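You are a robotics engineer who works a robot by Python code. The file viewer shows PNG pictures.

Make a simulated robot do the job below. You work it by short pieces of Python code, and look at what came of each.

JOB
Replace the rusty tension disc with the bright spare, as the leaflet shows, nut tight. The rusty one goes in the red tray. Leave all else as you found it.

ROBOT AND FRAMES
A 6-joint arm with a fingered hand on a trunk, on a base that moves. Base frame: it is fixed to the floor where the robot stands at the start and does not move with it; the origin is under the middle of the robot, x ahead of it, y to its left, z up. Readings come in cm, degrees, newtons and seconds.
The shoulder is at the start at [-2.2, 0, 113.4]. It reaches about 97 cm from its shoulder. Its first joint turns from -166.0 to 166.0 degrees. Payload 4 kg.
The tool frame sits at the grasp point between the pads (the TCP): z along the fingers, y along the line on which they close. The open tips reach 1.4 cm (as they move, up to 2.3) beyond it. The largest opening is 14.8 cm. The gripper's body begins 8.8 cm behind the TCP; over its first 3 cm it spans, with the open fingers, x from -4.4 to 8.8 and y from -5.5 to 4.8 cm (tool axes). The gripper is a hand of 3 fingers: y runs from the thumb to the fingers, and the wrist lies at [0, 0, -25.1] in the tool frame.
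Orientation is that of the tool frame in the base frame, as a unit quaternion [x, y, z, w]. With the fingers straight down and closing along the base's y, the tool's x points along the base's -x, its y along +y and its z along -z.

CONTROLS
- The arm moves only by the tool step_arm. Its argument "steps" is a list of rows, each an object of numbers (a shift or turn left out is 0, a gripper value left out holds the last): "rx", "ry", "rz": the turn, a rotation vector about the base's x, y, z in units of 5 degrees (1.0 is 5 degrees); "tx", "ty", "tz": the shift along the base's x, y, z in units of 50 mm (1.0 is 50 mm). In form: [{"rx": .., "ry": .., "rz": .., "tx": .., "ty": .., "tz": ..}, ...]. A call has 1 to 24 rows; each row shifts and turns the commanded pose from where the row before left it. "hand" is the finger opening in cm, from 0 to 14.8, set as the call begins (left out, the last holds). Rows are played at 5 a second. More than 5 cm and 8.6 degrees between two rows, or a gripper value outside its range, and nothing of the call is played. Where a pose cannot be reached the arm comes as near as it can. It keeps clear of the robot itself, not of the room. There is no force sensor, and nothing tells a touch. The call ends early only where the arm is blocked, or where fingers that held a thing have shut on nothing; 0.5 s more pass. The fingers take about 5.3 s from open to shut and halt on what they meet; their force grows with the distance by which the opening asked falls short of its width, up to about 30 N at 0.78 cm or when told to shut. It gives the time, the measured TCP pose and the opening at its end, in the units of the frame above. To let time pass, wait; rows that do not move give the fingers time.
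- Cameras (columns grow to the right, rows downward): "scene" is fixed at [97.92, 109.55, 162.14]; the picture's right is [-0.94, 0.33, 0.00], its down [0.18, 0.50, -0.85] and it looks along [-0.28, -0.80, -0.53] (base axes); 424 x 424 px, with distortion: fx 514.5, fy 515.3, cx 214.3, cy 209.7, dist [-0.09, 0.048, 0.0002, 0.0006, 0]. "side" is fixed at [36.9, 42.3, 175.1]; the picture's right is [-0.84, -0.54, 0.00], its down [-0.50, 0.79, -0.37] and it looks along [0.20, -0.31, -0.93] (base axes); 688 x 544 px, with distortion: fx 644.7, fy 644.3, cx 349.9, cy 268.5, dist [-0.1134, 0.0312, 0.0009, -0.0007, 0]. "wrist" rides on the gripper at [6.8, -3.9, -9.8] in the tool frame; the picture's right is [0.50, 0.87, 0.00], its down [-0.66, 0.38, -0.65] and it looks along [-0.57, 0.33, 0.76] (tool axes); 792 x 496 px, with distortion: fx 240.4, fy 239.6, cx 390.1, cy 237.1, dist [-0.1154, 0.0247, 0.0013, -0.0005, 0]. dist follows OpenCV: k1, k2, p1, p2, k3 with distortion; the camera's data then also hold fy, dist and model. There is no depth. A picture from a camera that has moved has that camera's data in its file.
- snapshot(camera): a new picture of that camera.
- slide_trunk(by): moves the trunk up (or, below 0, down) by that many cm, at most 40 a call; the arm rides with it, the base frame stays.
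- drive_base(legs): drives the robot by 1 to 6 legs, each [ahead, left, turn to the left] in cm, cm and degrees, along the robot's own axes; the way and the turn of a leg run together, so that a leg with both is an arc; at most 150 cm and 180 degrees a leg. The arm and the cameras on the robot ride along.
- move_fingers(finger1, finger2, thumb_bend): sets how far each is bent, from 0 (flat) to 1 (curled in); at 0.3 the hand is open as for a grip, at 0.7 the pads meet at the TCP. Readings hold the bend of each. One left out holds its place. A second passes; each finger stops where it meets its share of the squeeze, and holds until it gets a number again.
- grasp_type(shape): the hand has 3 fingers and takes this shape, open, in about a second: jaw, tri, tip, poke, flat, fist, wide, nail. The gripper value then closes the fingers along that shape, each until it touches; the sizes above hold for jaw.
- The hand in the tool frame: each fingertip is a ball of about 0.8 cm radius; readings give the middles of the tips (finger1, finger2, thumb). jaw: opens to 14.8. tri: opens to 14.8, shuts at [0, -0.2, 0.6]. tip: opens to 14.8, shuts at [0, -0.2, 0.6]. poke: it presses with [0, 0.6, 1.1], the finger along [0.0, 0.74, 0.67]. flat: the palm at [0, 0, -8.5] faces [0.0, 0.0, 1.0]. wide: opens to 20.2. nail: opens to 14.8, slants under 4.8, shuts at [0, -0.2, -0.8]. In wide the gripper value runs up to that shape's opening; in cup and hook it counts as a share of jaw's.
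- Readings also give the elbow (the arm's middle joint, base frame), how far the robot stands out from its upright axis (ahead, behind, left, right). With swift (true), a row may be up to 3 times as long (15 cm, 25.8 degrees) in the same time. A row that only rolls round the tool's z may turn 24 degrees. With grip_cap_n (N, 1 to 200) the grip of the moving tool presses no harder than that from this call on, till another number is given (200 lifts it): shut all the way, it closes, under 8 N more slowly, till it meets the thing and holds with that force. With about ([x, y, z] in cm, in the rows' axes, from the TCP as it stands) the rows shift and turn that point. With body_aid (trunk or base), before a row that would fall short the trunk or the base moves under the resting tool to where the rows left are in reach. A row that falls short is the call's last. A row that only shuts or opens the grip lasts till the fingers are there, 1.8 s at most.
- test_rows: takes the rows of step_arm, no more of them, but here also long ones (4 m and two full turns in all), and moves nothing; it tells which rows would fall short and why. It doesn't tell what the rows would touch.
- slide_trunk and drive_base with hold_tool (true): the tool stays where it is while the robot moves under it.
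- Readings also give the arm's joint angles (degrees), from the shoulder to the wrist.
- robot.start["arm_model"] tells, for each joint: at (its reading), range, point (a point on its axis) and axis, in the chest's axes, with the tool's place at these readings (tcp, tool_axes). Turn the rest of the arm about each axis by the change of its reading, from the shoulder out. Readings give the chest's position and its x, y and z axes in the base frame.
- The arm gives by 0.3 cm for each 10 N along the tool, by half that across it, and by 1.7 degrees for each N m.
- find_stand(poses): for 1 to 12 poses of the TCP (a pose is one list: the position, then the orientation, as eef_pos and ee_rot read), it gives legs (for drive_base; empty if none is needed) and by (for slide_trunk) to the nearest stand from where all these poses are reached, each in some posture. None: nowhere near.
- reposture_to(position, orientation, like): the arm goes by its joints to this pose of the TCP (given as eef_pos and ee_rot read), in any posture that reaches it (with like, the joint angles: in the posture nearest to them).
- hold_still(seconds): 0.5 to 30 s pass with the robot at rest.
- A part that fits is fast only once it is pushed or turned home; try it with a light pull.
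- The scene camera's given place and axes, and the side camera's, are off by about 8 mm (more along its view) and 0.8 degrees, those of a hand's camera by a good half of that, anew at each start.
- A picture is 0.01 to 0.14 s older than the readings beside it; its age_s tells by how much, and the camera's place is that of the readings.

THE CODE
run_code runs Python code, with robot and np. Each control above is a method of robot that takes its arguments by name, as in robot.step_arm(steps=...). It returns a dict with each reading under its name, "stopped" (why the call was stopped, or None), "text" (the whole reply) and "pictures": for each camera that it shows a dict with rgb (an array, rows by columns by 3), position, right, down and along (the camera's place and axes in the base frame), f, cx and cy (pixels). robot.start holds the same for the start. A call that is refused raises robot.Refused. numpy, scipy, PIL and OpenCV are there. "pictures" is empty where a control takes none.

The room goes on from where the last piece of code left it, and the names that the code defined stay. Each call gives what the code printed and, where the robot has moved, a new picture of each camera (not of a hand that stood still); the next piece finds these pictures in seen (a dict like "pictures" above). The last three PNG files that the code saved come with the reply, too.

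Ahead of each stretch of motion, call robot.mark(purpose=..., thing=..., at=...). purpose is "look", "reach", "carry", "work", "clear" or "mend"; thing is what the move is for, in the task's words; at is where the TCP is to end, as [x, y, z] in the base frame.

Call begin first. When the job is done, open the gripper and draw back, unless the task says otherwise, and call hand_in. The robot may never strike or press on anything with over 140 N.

Request:
begin()

```text
The code runs in /workdir/runs/start0.
clock: 0.0
eef_pos: [37.97, -9.64, 104.97]
ee_rot: [0.0, 1.0, 0.0, 0.0]
finger_gap: 14.79
shape: jaw
bend: [0.3, 0.3, 0.3]
fingertips: [[7.09, 4.16, 0.55], [-7.18, 4.16, 0.59], [-0.01, -8.19, 0.65]]
joint angles: [14.2, 5.9, 0.0, 116.3, 2.2, 50.9, -105.5]
elbow: [9.41, -1.7, 149.18]
trunk travel left (down, up): [-28.2, 3.5]
robot x, y, heading: [-0.23, 0.11, 0.2]
stands out: [46.2, 27.2, 33.4, 26.0]
chest position: [-5.11, -0.04, 113.79]
chest axes: [[0.9923, 0.0, -0.1239], [0.0, 1.0, 0.0], [0.1239, 0.0, 0.9923]]
at 0 s; pictures: scene, wrist, side
```

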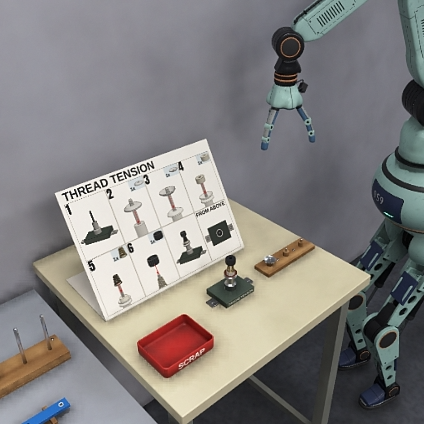

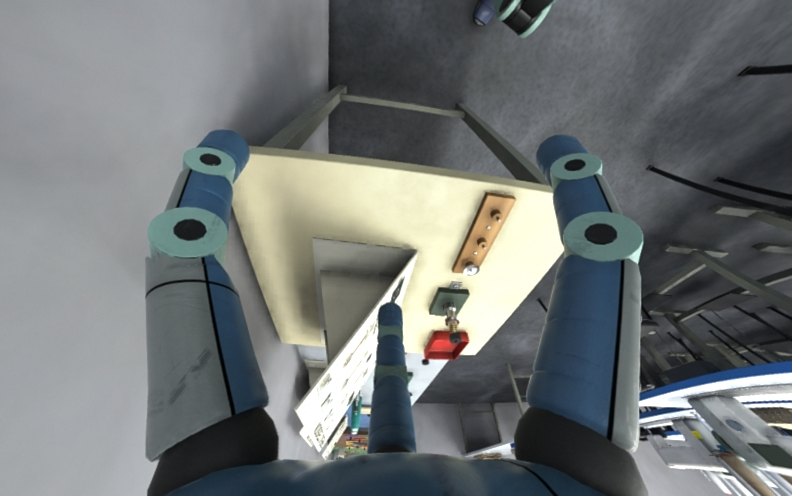

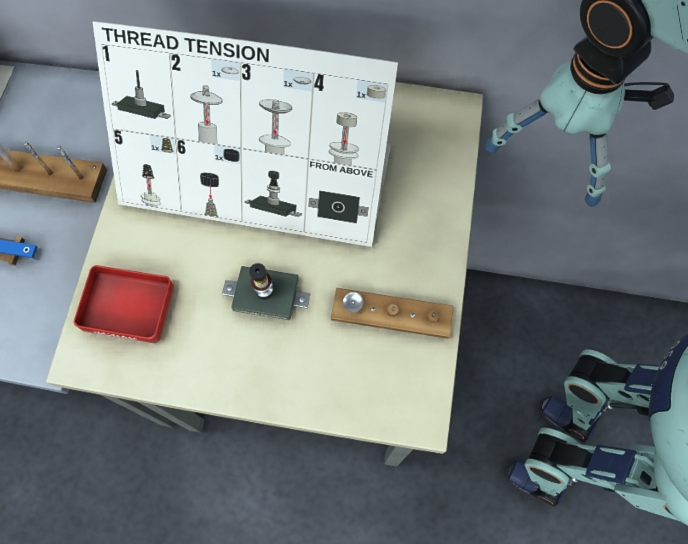

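```python
import cv2, numpy as np
from PIL import Image
P=robot.start['pictures']
for k,v in P.items():
    print(k,{a:b for a,b in v.items() if a!='rgb'})
print(robot.start.keys())
print(robot.start['arm_model'])
def crop(img,x0,y0,x1,y1,s,name):
    im=cv2.resize(img[y0:y1,x0:x1],None,fx=s,fy=s,interpolation=cv2.INTER_CUBIC)
    Image.fromarray(im).save(name)
crop(P['side']['rgb'],85,15,405,255,4,'a.png')
crop(P['side']['rgb'],210,245,470,350,5,'b.png')
crop(P['scene']['rgb'],190,225,330,320,8,'c.png')
```

```text
scene {'position': array([ 97.92, 109.55, 162.14]), 'right': array([-0.9423,  0.3347,  0.    ]), 'down': array([ 0.1771,  0.4987, -0.8485]), 'along': array([-0.284 , -0.7995, -0.5292]), 'f': 514.5, 'cx': 214.3, 'cy': 209.7, 'fy': 515.3, 'dist': array([-0.09  ,  0.048 ,  0.0002,  0.0006,  0.    ]), 'model': 'radial', 'age_s': 0.017}
wrist {'position': array([ 31.09, -13.53, 114.85]), 'right': array([-4.991e-01,  8.666e-01,  7.000e-04]), 'down': array([0.6564, 0.3775, 0.6532]), 'along': array([ 0.5657,  0.3264, -0.7573]), 'f': 240.4, 'cx': 390.1, 'cy': 237.1, 'fy': 239.6, 'dist': array([-0.1154,  0.0247,  0.0013, -0.0005,  0.    ]), 'model': 'radial', 'age_s': 0.027}
side {'position': array([ 36.9,  42.3, 175.1]), 'right': array([-0.8442, -0.536 ,  0.    ]), 'down': array([-0.4985,  0.7853, -0.3672]), 'along': array([ 0.1968, -0.31  , -0.9302]), 'f': 644.7, 'cx': 349.9, 'cy': 268.5, 'fy': 644.3, 'dist': array([-0.1134,  0.0312,  0.0009, -0.0007,  0.    ]), 'model': 'radial', 'age_s': 0.022}
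dict_keys(['stopped', 'text', 'clock', 'eef_pos', 'ee_rot', 'finger_gap', 'shape', 'bend', 'fingertips', 'joint angles', 'elbow', 'trunk travel left (down, up)', 'robot x, y, heading', 'stands out', 'chest position', 'chest axes', 'pictures', 'arm_model'])
{'at': [14.23, 5.95, 0.0, 116.3, 2.25, 50.88, -105.54], 'range': [[-164.0, 164.0], [-84.0, 118.0], [0.0, 0.0], [2.0, 147.0], [-164.0, 164.0], [-115.0, 115.0], [-172.0, 172.0]], 'point': [[3.0, 0.0, -16.75], [3.0, 0.0, 0.0], [4.13, -0.29, 11.17], [10.43, -1.88, 36.84], [21.46, -4.68, 34.16], [40.72, -9.57, 21.62], [41.59, -9.57, 14.67]], 'axis': [[0.0, 0.0, -1.0], [0.2458, 0.9693, 0.0], [0.0, 0.0, 0.0], [0.2458, 0.9693, 0.0], [0.8198, -0.2079, -0.5336], [0.2659, 0.9634, 0.0331], [0.1238, 0.0, -0.9923]], 'slides': [False, False, False, False, False, False, False], 'tcp': [43.83, -9.57, -3.25], 'tool_axes': [[-0.9923, 0.0001, -0.1238], [0.0001, 1.0, 0.0], [0.1238, 0.0, -0.9923]]}
at 0 s; pictures: a.png, b.png, c.png
```

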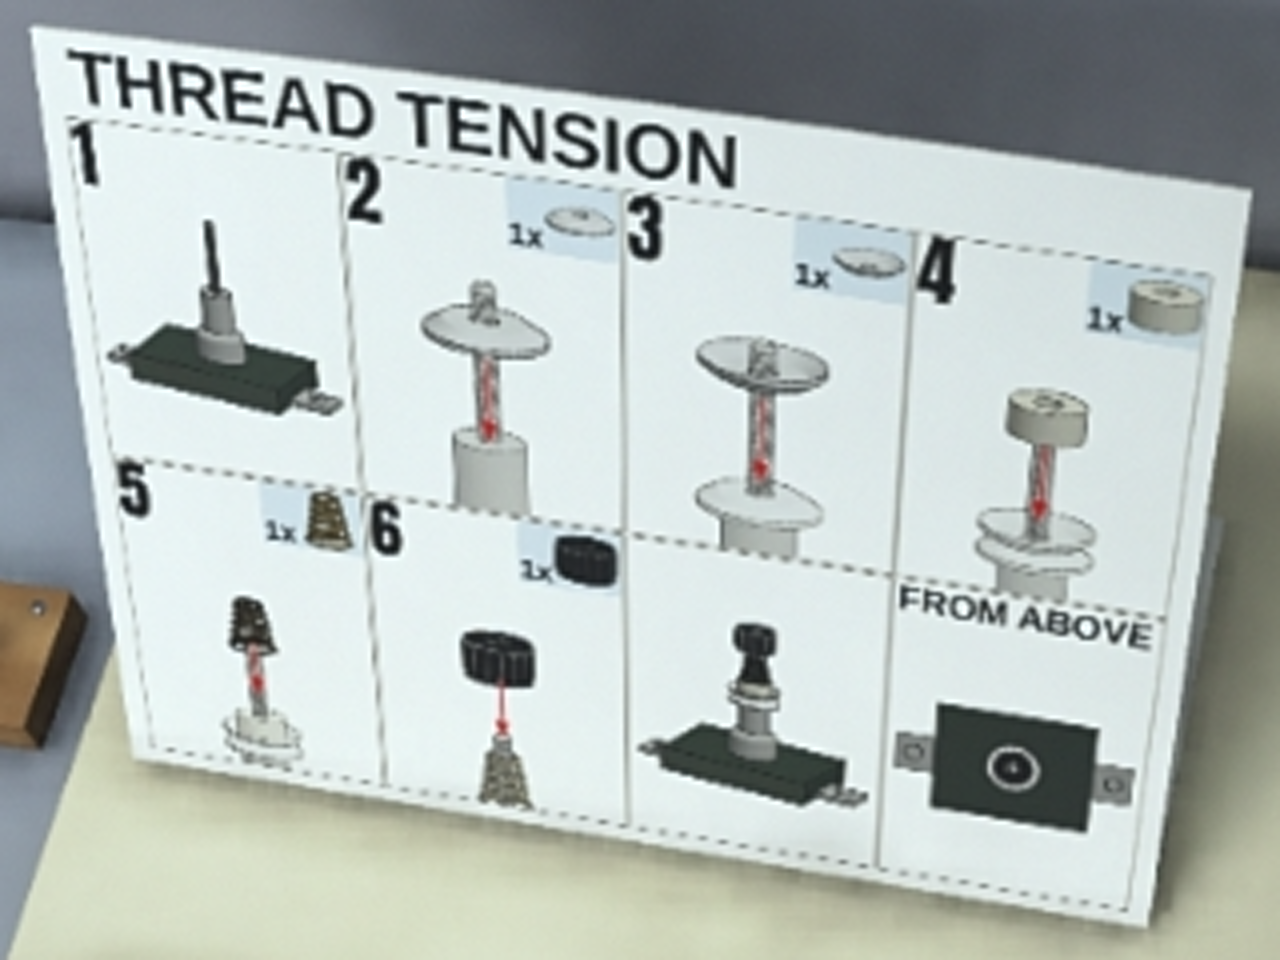

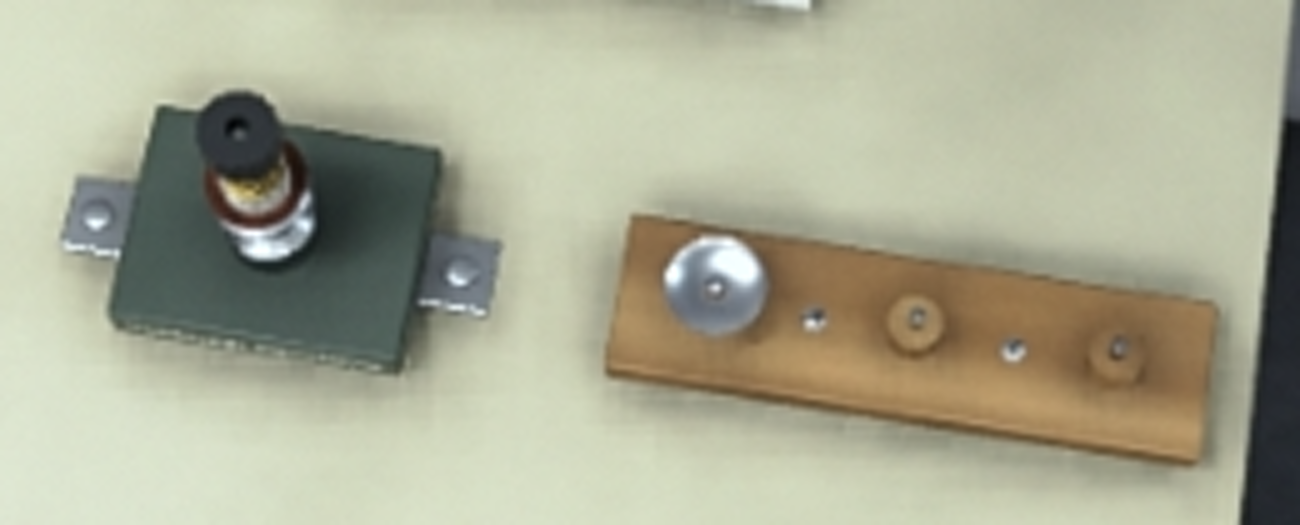

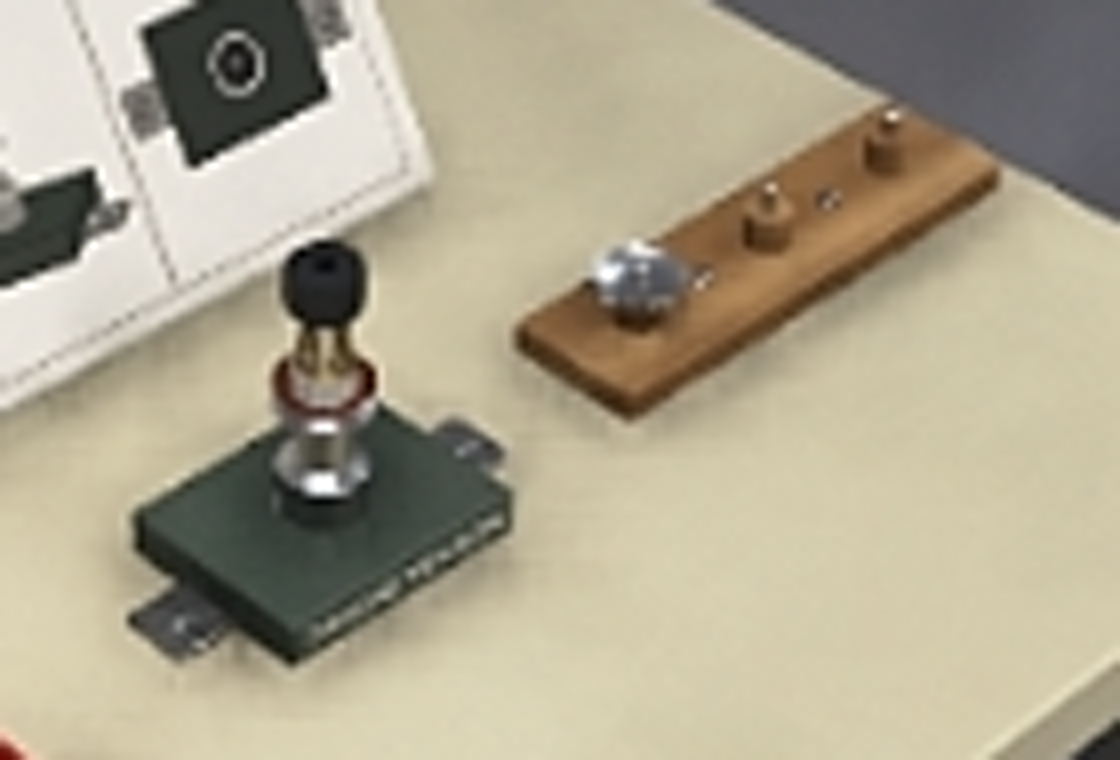

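```python
def K(c): return np.array([[c['f'],0,c['cx']],[0,c.get('fy',c['f']),c['cy']],[0,0,1.]])
def Rm(c): return np.array([c['right'],c['down'],c['along']],float)
def ray(c,uv):
    p=cv2.undistortPointsIter(np.array([[uv]],float),K(c),np.array(c['dist'],float),None,None,(3,100,1e-9))[0,0]
    d=Rm(c).T@np.array([p[0],p[1],1]); return np.array(c['position'],float),d/np.linalg.norm(d)
def proj(c,X):
    X=np.atleast_2d(np.array(X,float)); Y=(X-c['position'])@Rm(c).T
    return cv2.projectPoints(Y,np.zeros(3),np.zeros(3),K(c),np.array(c['dist'],float))[0][:,0]
def tri(obs):
    A=np.zeros((3,3));b=np.zeros(3)
    rs=[ray(c,uv) for c,uv in obs]
    for o,d in rs:
        M=np.eye(3)-np.outer(d,d);A+=M;b+=M@o
    X=np.linalg.solve(A,b)
    return X,[round(float(np.linalg.norm(np.cross(X-o,d))),2) for o,d in rs]
def onz(c,uv,z):
    o,d=ray(c,uv); return o+d*(z-o[2])/d[2]
np.set_printoptions(precision=2,suppress=True)
def sb(x,y): return (210+(x+.5)/5-.5,245+(y+.5)/5-.5)
def sc(x,y): return (190+(x+.5)/8-.5,225+(y+.5)/8-.5)
pts={'nut':(sb(238,128),sc(325,264)),'p1':(sb(716,288),sc(641,272)),'p2':(sb(917,317),sc(769,190)),'p3':(sb(1120,347),sc(891,118)),
's1':(sb(815,319),sc(704,277)),'s2':(sb(1014,350),sc(828,197)),'b1':(sb(97,214),sc(183,625)),'b2':(sb(461,272),sc(466,444)),
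'rc1':(sb(607,366),sc(630,403)),'rc2':(sb(634,214),sc(515,330)),'rc3':(sb(1200,454),sc(1000,166)),
'gc1':(sb(110,313),sc(292,634)),'gc2':(sb(159,106),sc(133,514)),'gc3':(sb(402,358),sc(513,494))}
for k,(a,b) in pts.items(): print(k,*tri([(P['side'],a),(P['scene'],b)]))
crop(P['wrist']['rgb'],410,180,530,370,6,'a.png')
crop(P['side']['rgb'],235,255,290,310,16,'b.png')
crop(P['scene']['rgb'],210,248,252,298,18,'c.png')
```

```text
nut [64.26 22.5  91.91] [1.17, 1.17]
p1 [51.8  17.4  84.74] [1.29, 1.29]
p2 [46.3  15.08 84.92] [1.32, 1.32]
p3 [40.76 12.71 84.84] [1.38, 1.38]
s1 [49.03 16.2  83.  ] [1.37, 1.37]
s2 [43.49 13.89 83.14] [1.36, 1.36]
b1 [69.51 24.81 82.  ] [1.35, 1.35]
b2 [58.94 20.47 82.34] [1.37, 1.37]
rc1 [53.58 20.63 82.53] [1.35, 1.35]
rc2 [55.48 16.17 82.61] [1.36, 1.36]
rc3 [37.13 13.67 82.69] [1.49, 1.49]
gc1 [67.04 27.28 82.94] [1.26, 1.26]
gc2 [69.65 21.09 83.15] [1.24, 1.24]
gc3 [58.8  23.78 82.93] [1.32, 1.32]
at 0 s; pictures: a.png, b.png, c.png
```

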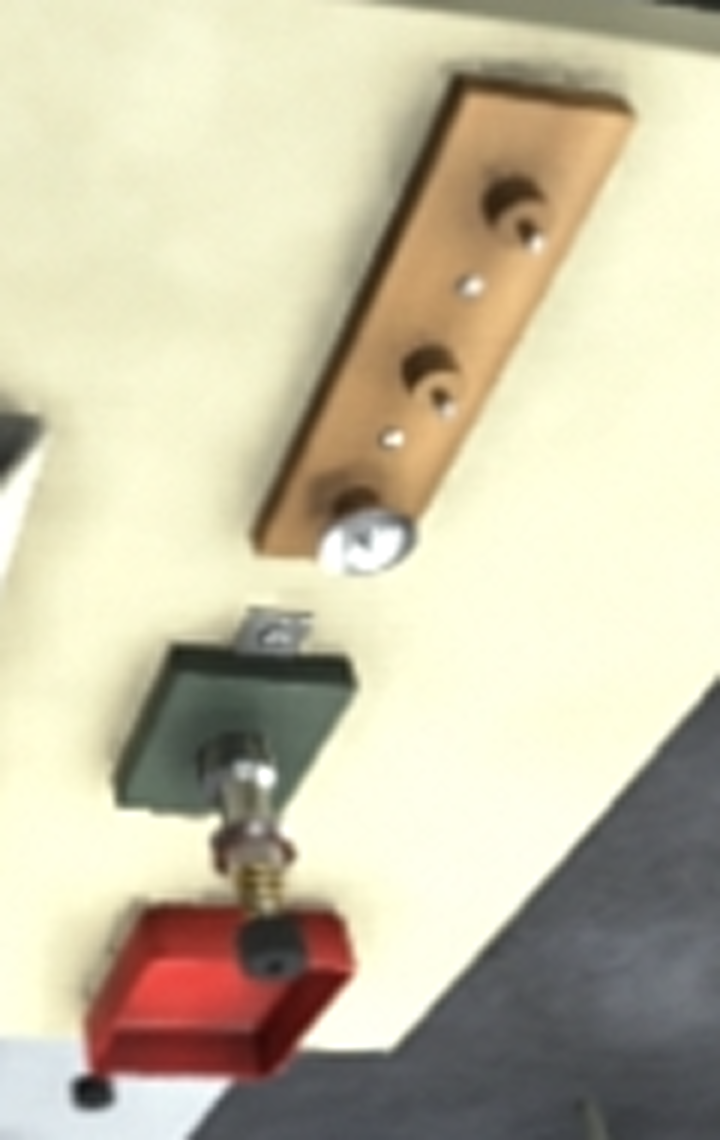

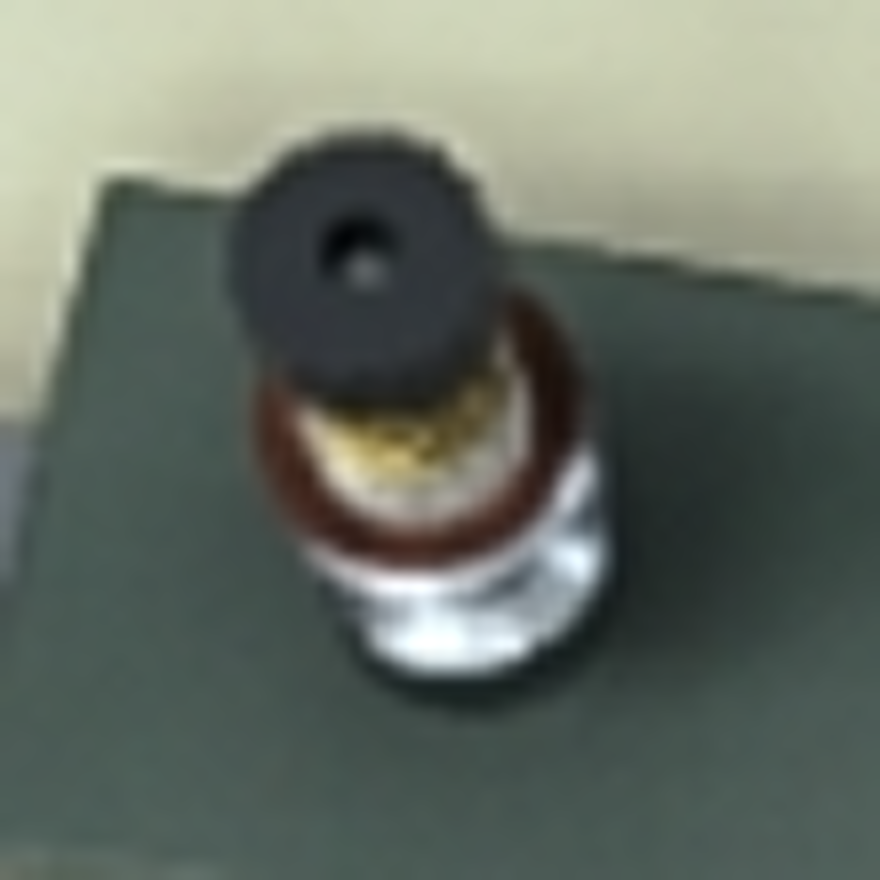

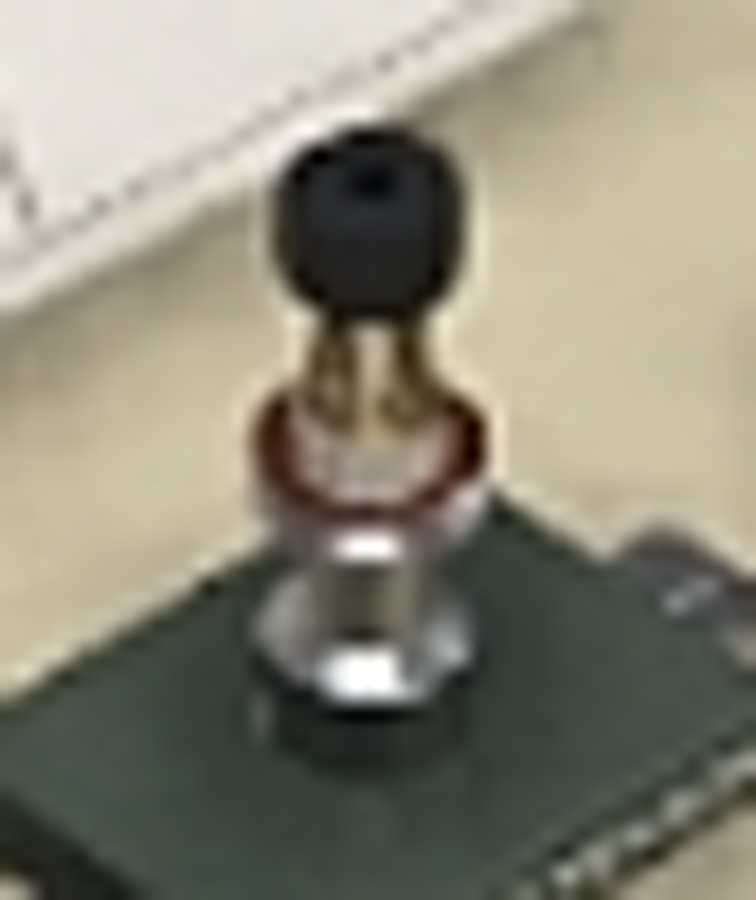

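```python
def avg(cam,n=6):
    ims=[];c=None
    for i in range(n):
        r=robot.snapshot(camera=cam); c=r['pictures'][cam]; ims.append(c['rgb'].astype(float))
    c=dict(c); c['rgb']=np.mean(ims,0).round().astype(np.uint8); c['sd']=float(np.std(ims,0).mean()); c['r']={k:v for k,v in r.items() if k not in('pictures','text')}
    return c
S0={k:avg(k) for k in P}
print({k:v['sd'] for k,v in S0.items()}); print(S0['wrist']['r'], S0['wrist']['position'])
crop(S0['wrist']['rgb'],0,0,792,496,2,'a.png')
crop(S0['side']['rgb'],0,0,688,544,2,'b.png')
crop(S0['scene']['rgb'],0,0,424,424,3,'c.png')
```

```text
{'scene': 0.6731900719388166, 'wrist': 6.636244092262024, 'side': 0.6703448121647062}
{'stopped': None, 'taken': ''} [ 31.09 -13.53 114.85]
at 0 s; pictures: a.png, b.png, c.png
```

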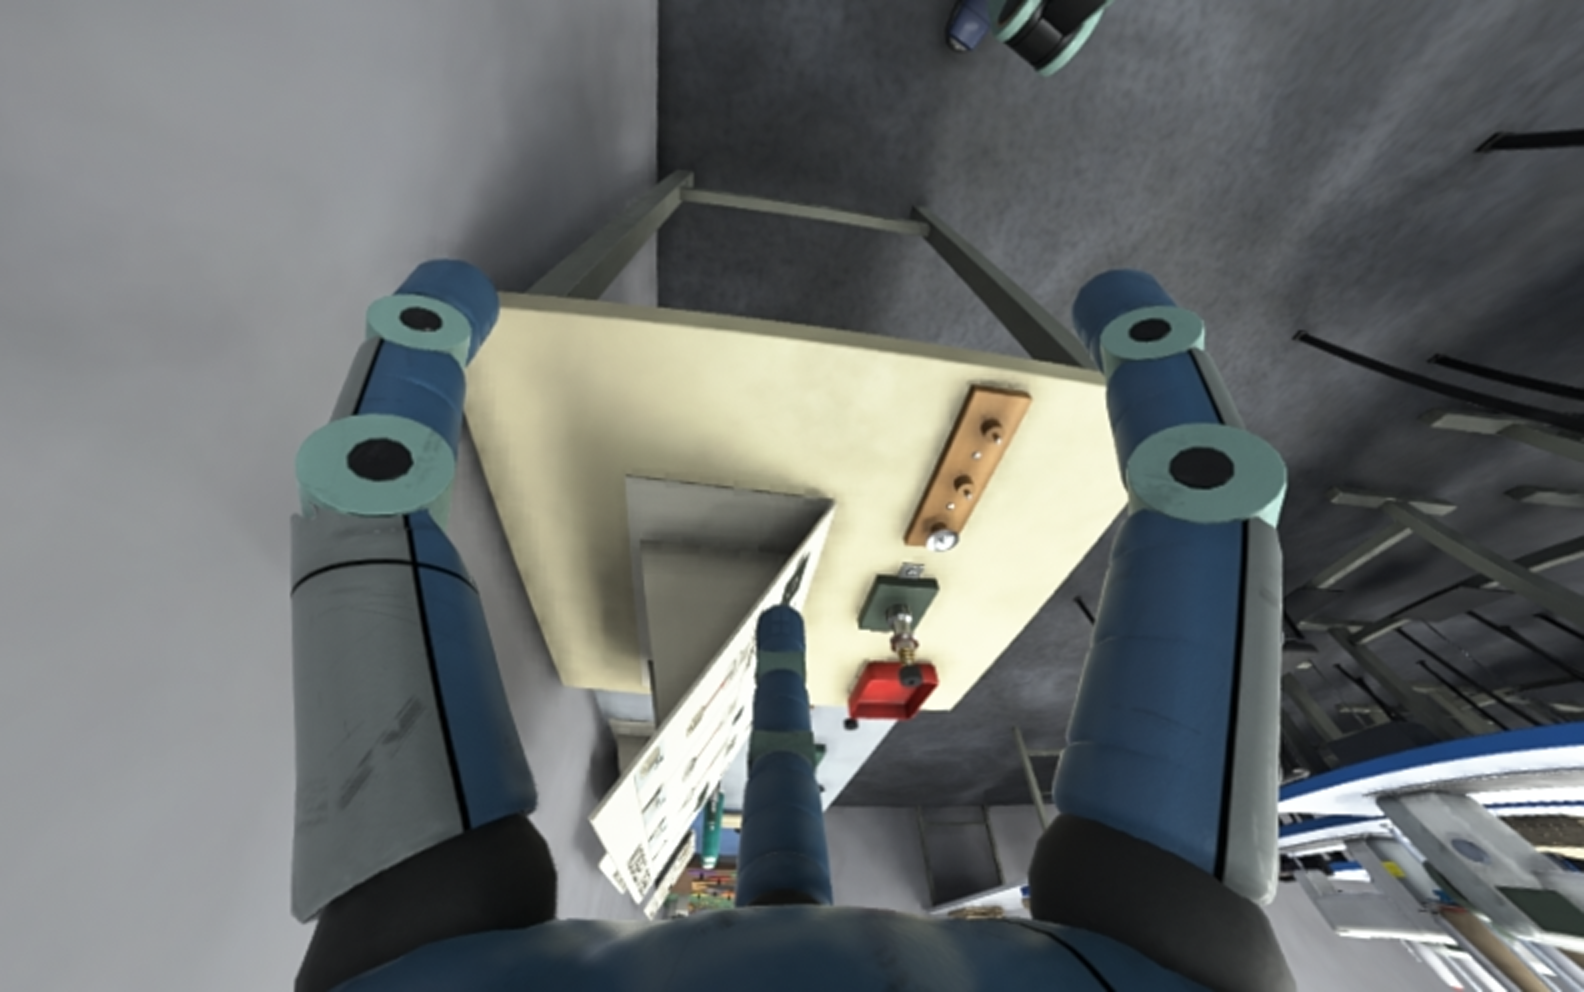

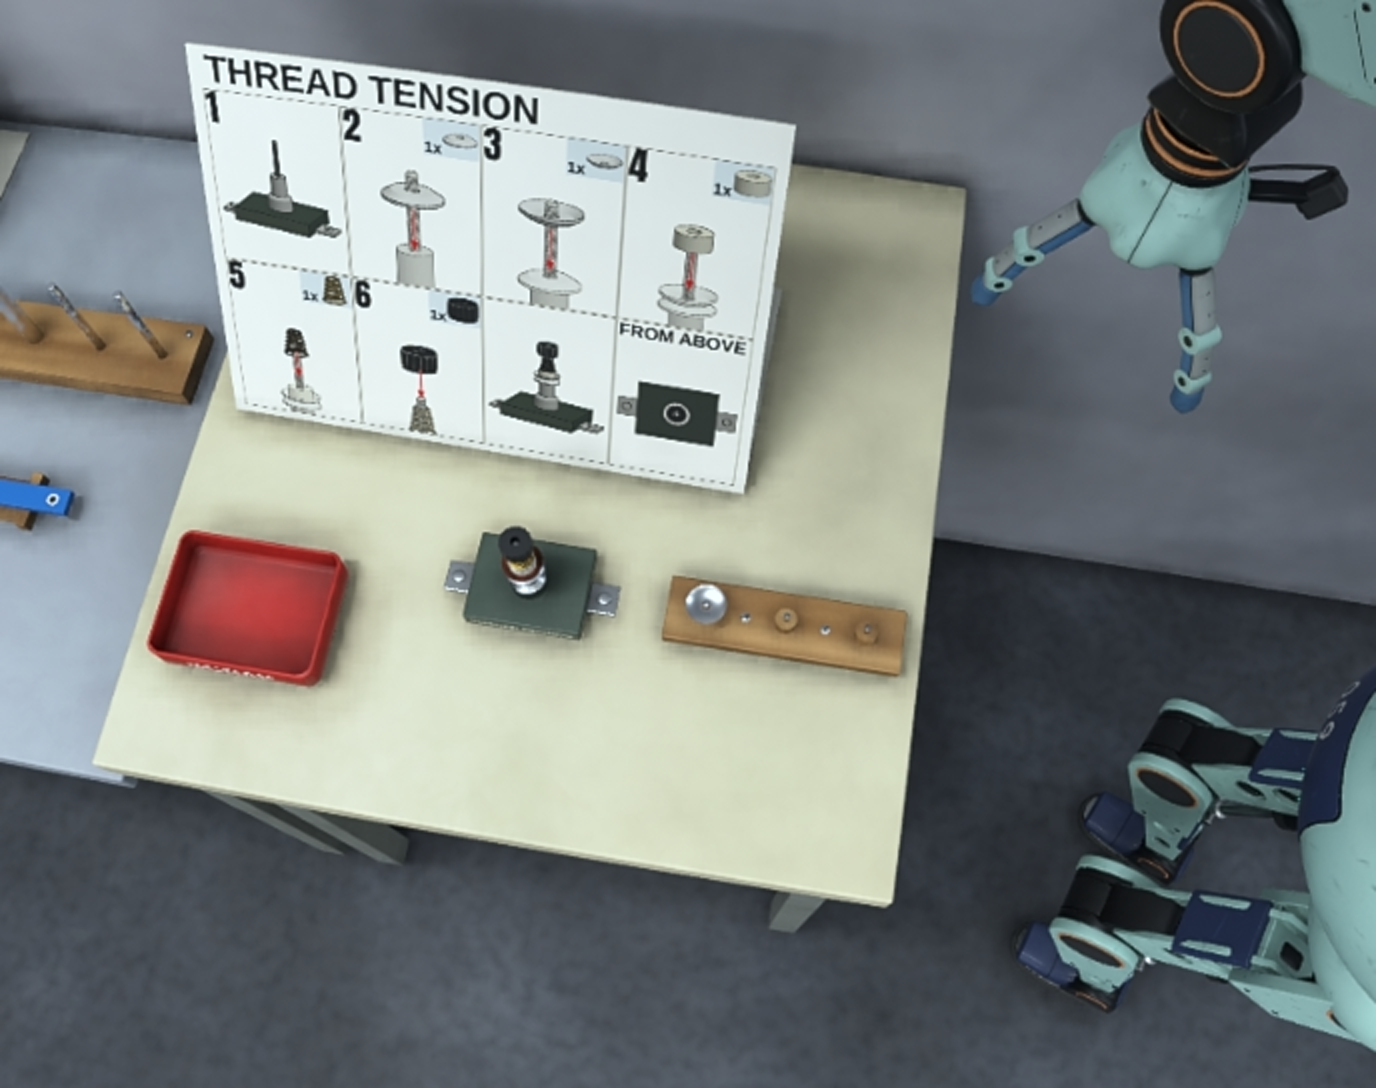

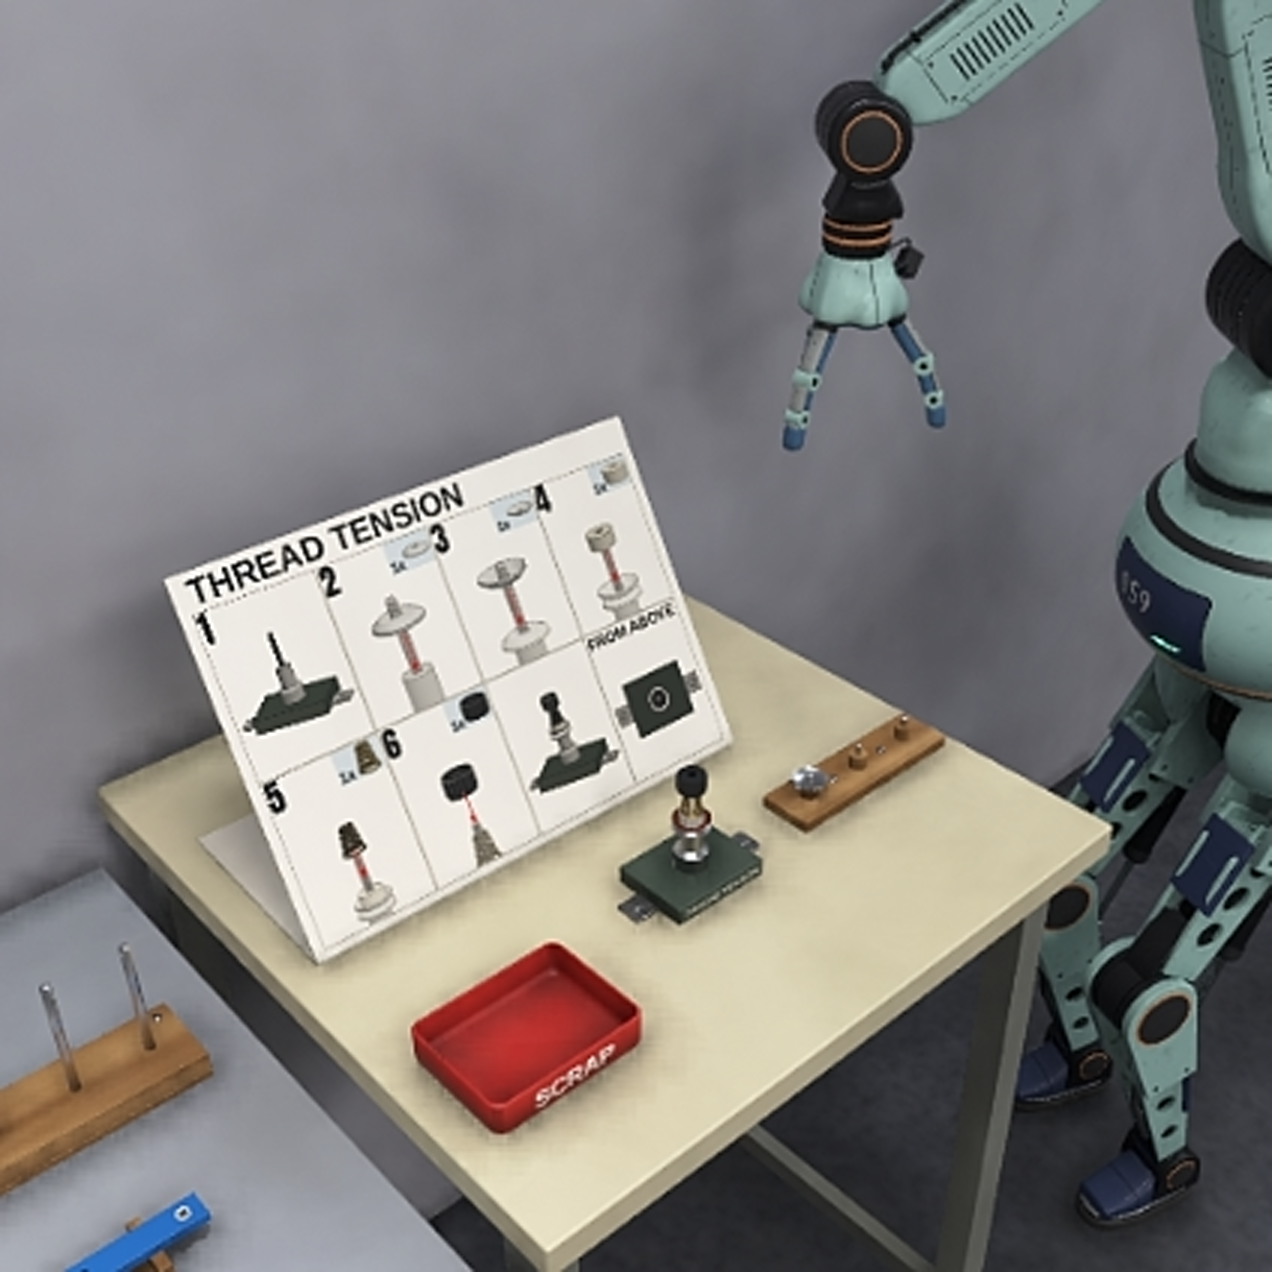

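```python
from scipy.spatial.transform import Rotation as Rot
from scipy.optimize import least_squares
def z_(x0,y0,s): return lambda x,y:(x0+(x+.5)/s-.5,y0+(y+.5)/s-.5)
w6=z_(410,180,6); d2=z_(0,0,2); d3=z_(0,0,3)
CAM={'side':('side',S0['side']),'scene':('scene',S0['scene']),'w0':('wrist',S0['wrist'])}
OBS=[]  # (view, point, uv, sigma)
for k,(a,b) in pts.items(): OBS+= [('side',k,a,.4),('scene',k,b,.4)]
for k,uv in {'nut':w6(274,964),'p2':w6(446,408),'p3':w6(533,241),'s1':w6(391,438),'s2':w6(470,286),'b2':w6(273,634),'rc2':w6(259,552),'rc3':w6(635,117),'gc3':w6(357,686),'gc2':w6(116,805)}.items(): OBS.append(('w0',k,uv,.5))
OBS+=[('side','L1',d2(186,43),.5),('scene','L1',d3(164,579),.5),('side','L2',d2(795,125),.5),('scene','L2',d3(617,416),.5),('w0','L2',d2(590,821),.7),
('side','L3',d2(744,492),.5),('scene','L3',d3(733,742),.6),('w0','L3',d2(835,501),.7),('side','L4',d2(238,409),.5),('scene','L4',d3(317,962),.6),
('side','T1',d2(893,903),.6),('scene','T1',d3(1111,826),.6),('side','T2',d2(94,762),.6),('scene','T2',d3(549,1254),.6),('w0','T2',d2(951,710),.7),
('scene','T3',d3(99,790),.6),('w0','T3',d2(561,686),.7),('side','T4',d2(966,189),.6)]
def tipsw(r): 
    return np.array(r['eef_pos'])+Rot.from_quat(r['ee_rot']).apply(np.array(r['fingertips']))
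tw=tipsw(robot.start)
FIX={'f1_0':tw[0],'f2_0':tw[1],'th_0':tw[2]}
OBS+=[('side','f1_0',d2(1185,399),1),('side','f2_0',d2(984,292),1),('scene','f1_0',d3(935,417),.7),('scene','f2_0',d3(793,439),.7),
('w0','f1_0',d2(1124,318),2),('w0','f2_0',d2(781,628),1.5),('w0','th_0',d2(448,310),2)]
PLANES=[['T1','T2','T3','T4'],['p1','p2','p3'],['s1','s2'],['b1','b2'],['rc1','rc2','rc3'],['gc1','gc2','gc3'],['L1','L2'],['L3','L4']]
COR={k:np.zeros(6) for k in ['side','scene','wrist']}
def fixc(c,kind,cor=None):
    v=COR[kind] if cor is None else cor
    R=Rm(c); u,_,vt=np.linalg.svd(R); R=u@vt
    R2=Rot.from_rotvec(np.radians(v[3:])).as_matrix()@R
    d=dict(c); d['position']=np.array(c['position'])+R.T@v[:3]; d['right'],d['down'],d['along']=R2
    return d
PT={}
def BA(verbose=True):
    names=sorted({o[1] for o in OBS if o[1] not in FIX})
    for n in names:
        if n not in PT:
            ob=[(fixc(CAM[o[0]][1],CAM[o[0]][0]),o[2]) for o in OBS if o[1]==n]
            PT[n]=tri(ob)[0] if len(ob)>1 else onz(*ob[0],81)
    ks=['side','scene','wrist']; wv=[v for v in CAM if CAM[v][0]=='wrist']
    x0=np.concatenate([COR[k] for k in ks]+[PT[n] for n in names]+[np.zeros(6*len(wv))])
    def un(x):
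        cor={k:x[6*i:6*i+6] for i,k in enumerate(ks)}
        p={n:x[18+3*i:21+3*i] for i,n in enumerate(names)}; p.update(FIX)
        e=x[18+3*len(names):].reshape(-1,6)
        return cor,p,dict(zip(wv,e))
    def f(x):
        cor,p,e=un(x); cs={v:fixc(c,k,cor[k]+e.get(v,0)) for v,(k,c) in CAM.items()}
        r=[(proj(cs[v],p[n])[0]-uv)/s for v,n,uv,s in OBS]
        r+=[cor['side']/[.6,.6,1,.6,.6,.6],cor['scene']/[.6,.6,1,.6,.6,.6],cor['wrist']/[.35,.35,.5,.35,.35,.35]]
        r+=[v/[.03,.03,.03,.05,.05,.05] for v in e.values()]
        for pl in PLANES:
            z=np.array([p[n][2] for n in pl]); r.append((z-z.mean())/.03)
        return np.concatenate(r)
    s=least_squares(f,x0,loss='soft_l1',f_scale=1.5)
    cor,p,e=un(s.x); COR.update(cor); PT.update(p)
    sd=np.sqrt(np.diag(np.linalg.inv(s.jac.T@s.jac)))
    if verbose:
        print('cost',s.cost,len(s.fun)-len(x0)); 
        for i,k in enumerate(ks): print(k,COR[k],sd[6*i:6*i+6])
        for i,n in enumerate(names): print(n,PT[n],sd[18+3*i:21+3*i])
        for i,o in enumerate(OBS):
            if np.abs(s.fun[2*i:2*i+2]).max()>2: print('res',o[0],o[1],s.fun[2*i:2*i+2]*o[3])
    return e
BA()
sd_=fixc(S0['side'],'side'); sc_=fixc(S0['scene'],'scene')
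for a,b in [((186,530),(410,1027)),((349,553),(554,938)),((318,677),(645,1009)),((146,648),(497,1112))]:
    print('tray',*tri([(sd_,d2(*a)),(sc_,d3(*b))]))
```

```text
cost 24.835957553141057 81
side [ 0.34 -0.42 -0.21  0.39  0.08 -0.27] [0.41 0.42 0.43 0.27 0.25 0.23]
scene [-0.95 -0.1   0.74 -0.34  0.51 -0.38] [0.59 0.44 0.77 0.19 0.24 0.19]
wrist [-0.22 -0.44  0.89 -0.06 -0.37  0.44] [0.1  0.08 0.1  0.17 0.24 0.22]
L1 [100.03   7.86 108.19] [0.36 0.3  0.12]
L2 [ 60.88  -7.59 108.19] [0.16 0.12 0.12]
L3 [55.36  6.34 82.04] [0.16 0.17 0.21]
L4 [94.51 21.96 82.05] [0.36 0.32 0.21]
T1 [29.95 27.5  81.39] [0.19 0.24 0.23]
T2 [85.37 50.85 81.4 ] [0.37 0.4  0.23]
T3 [109.16  -6.68  81.4 ] [0.44 0.41 0.23]
T4 [ 54.11 -29.4   81.4 ] [0.22 0.32 0.23]
b1 [70.36 24.01 82.02] [0.24 0.25 0.2 ]
b2 [59.78 19.5  82.02] [0.19 0.21 0.2 ]
gc1 [67.85 26.53 82.99] [0.23 0.25 0.19]
gc2 [70.49 20.24 83.  ] [0.23 0.23 0.19]
gc3 [59.6 23.  83. ] [0.19 0.22 0.19]
nut [65.06 21.63 91.71] [0.2  0.22 0.17]
p1 [52.53 16.56 84.67] [0.15 0.18 0.17]
p2 [47.01 14.15 84.67] [0.13 0.17 0.16]
p3 [41.47 11.79 84.67] [0.12 0.15 0.16]
rc1 [54.34 19.83 82.59] [0.17 0.2  0.18]
rc2 [56.23 15.35 82.59] [0.17 0.19 0.18]
rc3 [37.87 12.81 82.61] [0.12 0.16 0.18]
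s1 [49.77 15.3  82.87] [0.14 0.18 0.18]
s2 [44.2  12.97 82.88] [0.13 0.16 0.18]
tray [89.69 32.8  84.56] [0.0, 0.0]
tray [77.84 27.38 84.23] [0.05, 0.05]
tray [73.9  36.33 84.18] [0.12, 0.12]
tray [86.05 41.8  84.51] [0.09, 0.09]
at 0 s; pictures: none, as the robot has not moved
```

```python
def Q(yaw): return (Rot.from_euler('z',yaw,degrees=True)*Rot.from_quat([0,1,0,0]))
def pose(p,yaw): return list(map(float,p))+list(map(float,Q(yaw).as_quat()))
for ps in ([pose([65,21.6,98],0),pose([65,21.6,87],0),pose([41.5,11.8,85],0)],[pose([65,21.6,98],0),pose([65,21.6,87],0),pose([41.5,11.8,85],0),pose([80.5,34,83.5],0),pose([80.5,34,92],0)]):
    print(robot.find_stand(poses=ps)['text'])
print(robot.test_rows(steps=[{'tx':27/5,'ty':31.2/5,'tz':-7/5},{'tz':-2},{'tx':3,'ty':2.5,'tz':-.8}])['text'])
print('knee',tri([(sd_,d2(1083,948)),(sc_,d3(1163,1018))]))
print('toe',tri([(sd_,d2(1015,945)),(sc_,d3(1078,1200))]))
print('belly led',tri([(sd_,d2(1325,740)),(sc_,d3(1143,605))]))
w0=fixc(S0['wrist'],'wrist')
print('legs',onz(w0,d2(685,172),0),onz(w0,d2(918,208),0))
for z in (80,85,90,95): print(onz(sd_,d2(1299,830),z))
```

```text
legs: [[15.0, 0.0, 0.0]]
by: 0.0
legs: [[45.0, 60.0, 0.0]]
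by: 0.0
would fall short: row 3 (row 3: the arm is stretched; short by 17.8 cm and 0.0 degrees; no clear posture reaches the last pose from here; it does with the base 30.0 cm ahead and 0.0 to the left; with body_aid the robot looks for a place from which the rows are in reach)
fingertips at the last pose, as now bent (base frame): [[72.8, 38.2, 83.5], [87.0, 38.2, 83.5], [79.9, 25.9, 83.5]]
knee (array([ 7.65, 14.9 , 39.09]), [0.18, 0.18])
toe (array([ 9.  , 11.54,  4.69]), [1.01, 1.01])
belly led (array([ 8.26,  0.49, 83.02]), [0.25, 0.25])
legs [ 53.63 -23.67   0.  ] [34.2  22.92  0.  ]
[ 6.17  6.76 80.  ]
[ 7.77  8.6  85.  ]
[ 9.38 10.44 90.  ]
[10.98 12.27 95.  ]
at 0 s; pictures: scene, wrist, side
```

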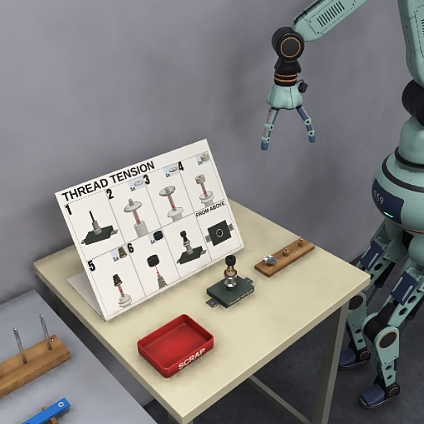

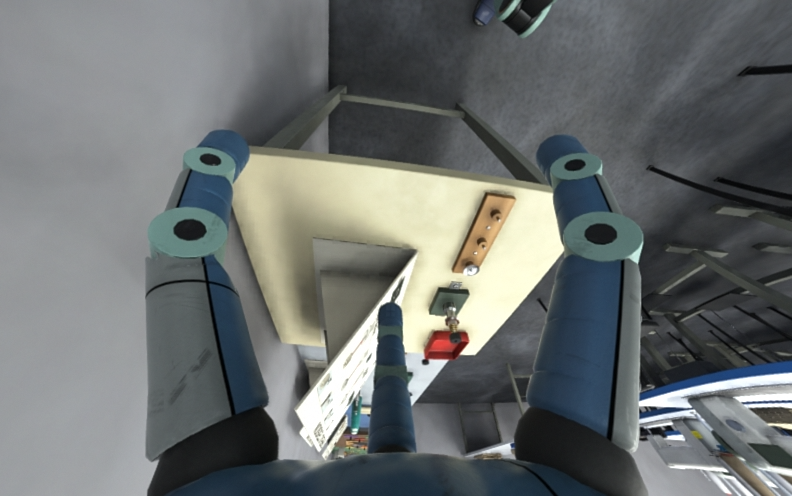

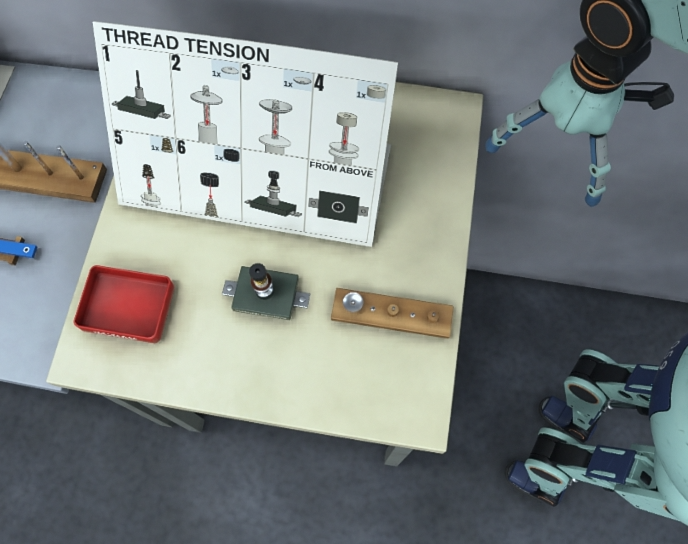

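```python
def show(r):
    print({k:r[k] for k in ['stopped','clock','eef_pos','ee_rot','finger_gap','bend','fingertips','joint angles','robot x, y, heading','trunk travel left (down, up)'] if k in r})
robot.mark(purpose='reach',thing='nut',at=[52.6,24.5,105])
r=robot.drive_base(legs=[[17.4,15.8,22.6]]); show(r); print(r['text']); last=r
W1=avg('wrist'); S1={k:avg(k,3) for k in ('side','scene')}; R1=r
crop(W1['rgb'],0,0,792,496,2,'a.png')
```

```text
{'stopped': "stopped in leg 1: the robot was blocked (the scanner: something stands in the base's way); the commanded pose is now the measured one", 'clock': 6.0, 'eef_pos': [48.89, 11.49, 105.1], 'ee_rot': [-0.127, 0.992, 0.0, 0.0], 'finger_gap': 14.79, 'bend': [0.3, 0.3, 0.3], 'fingertips': [[7.09, 4.16, 0.55], [-7.18, 4.16, 0.59], [-0.01, -8.19, 0.65]], 'joint angles': [14.2, 5.9, 0.0, 116.3, 2.2, 50.9, -105.5], 'robot x, y, heading': [9.79, 11.23, 14.7], 'trunk travel left (down, up)': [-28.2, 3.5]}
clock: 6.0
eef_pos: [48.89, 11.49, 105.1]
ee_rot: [-0.127, 0.992, 0.0, 0.0]
finger_gap: 14.79
shape: jaw
bend: [0.3, 0.3, 0.3]
fingertips: [[7.09, 4.16, 0.55], [-7.18, 4.16, 0.59], [-0.01, -8.19, 0.65]]
joint angles: [14.2, 5.9, 0.0, 116.3, 2.2, 50.9, -105.5]
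elbow: [19.68, 11.96, 148.74]
trunk travel left (down, up): [-28.2, 3.5]
robot x, y, heading: [9.79, 11.23, 14.7]
stands out: [46.2, 27.2, 33.4, 26.0]
chest position: [4.73, 9.9, 113.63]
chest axes: [[0.9602, 0.2501, -0.1239], [-0.2521, 0.9677, 0.0], [0.1199, 0.0312, 0.9923]]
stopped in leg 1: the robot was blocked (the scanner: something stands in the base's way); the commanded pose is now the measured one
at 6 s; pictures: scene, wrist, side, a.png
```

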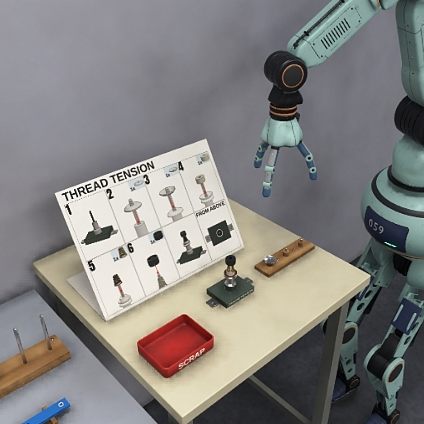

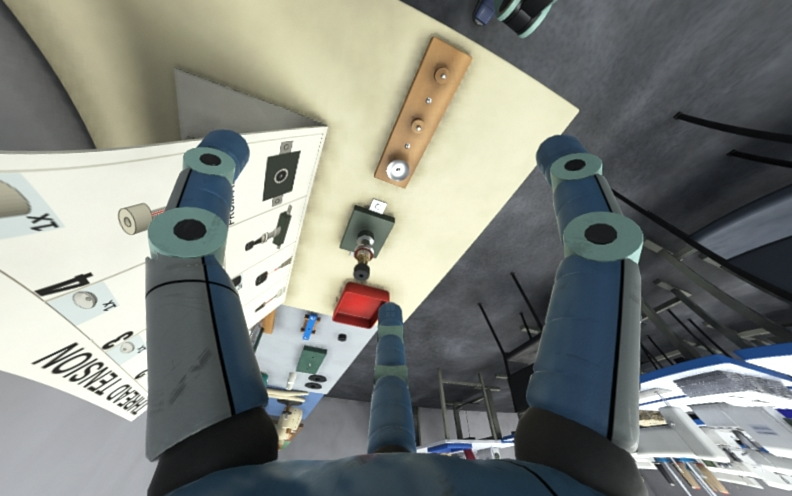

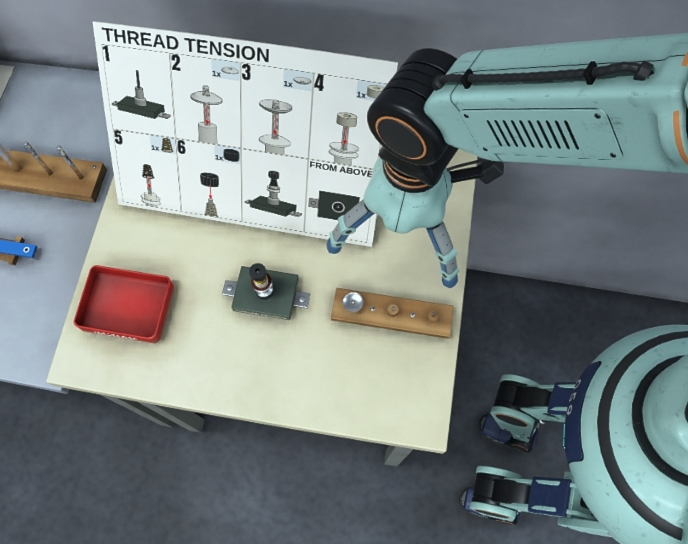

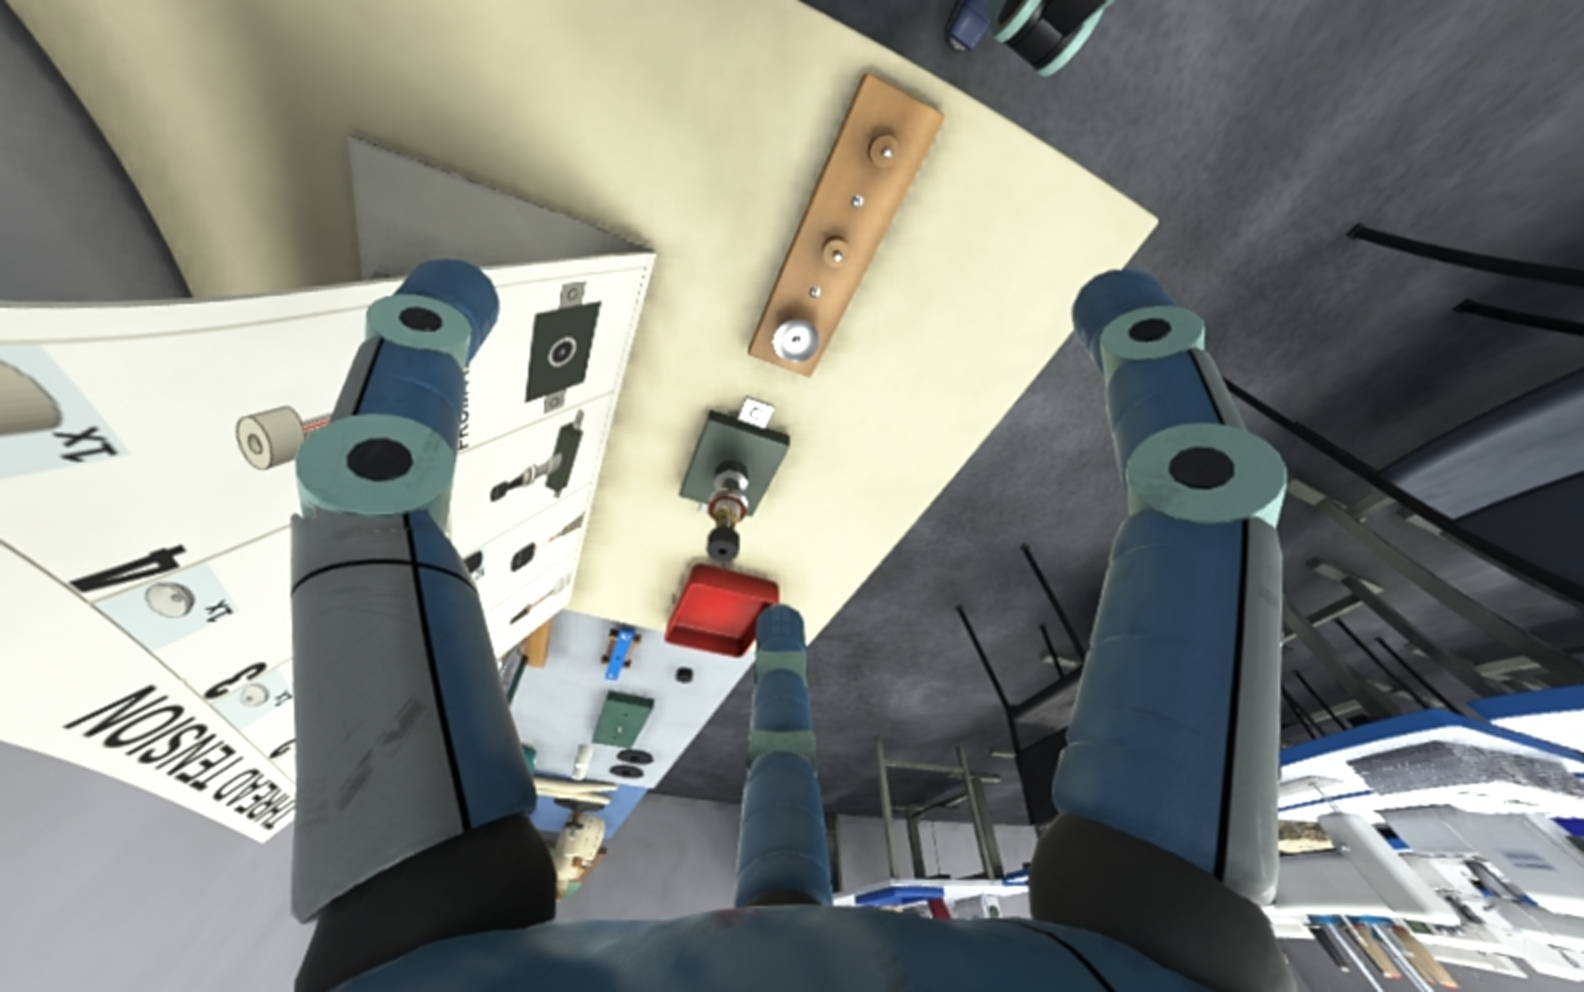

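```python
crop(W1['rgb'],365,25,485,195,7,'a.png')
crop(W1['rgb'],325,190,410,290,11,'b.png')
a=cv2.resize(S1['side']['rgb'][220:300,315:470],None,fx=6,fy=6,interpolation=cv2.INTER_CUBIC)
b=cv2.resize(S1['scene']['rgb'][140:210,210:365],None,fx=6,fy=6,interpolation=cv2.INTER_CUBIC)
Image.fromarray(np.vstack([a,b])).save('c.png')
print({k:v for k,v in W1.items() if k!='rgb'})
```

```text
{'position': array([ 43.29,   6.11, 114.75]), 'right': array([-0.7 ,  0.71, -0.  ]), 'down': array([0.54, 0.53, 0.65]), 'along': array([ 0.47,  0.46, -0.76]), 'f': 240.4, 'cx': 390.1, 'cy': 237.1, 'fy': 239.6, 'dist': array([-0.12,  0.02,  0.  , -0.  ,  0.  ]), 'model': 'radial', 'age_s': 0.027, 'sd': 4.610939135943145, 'r': {'stopped': None, 'taken': ''}}
at 6 s; pictures: a.png, b.png, c.png
```

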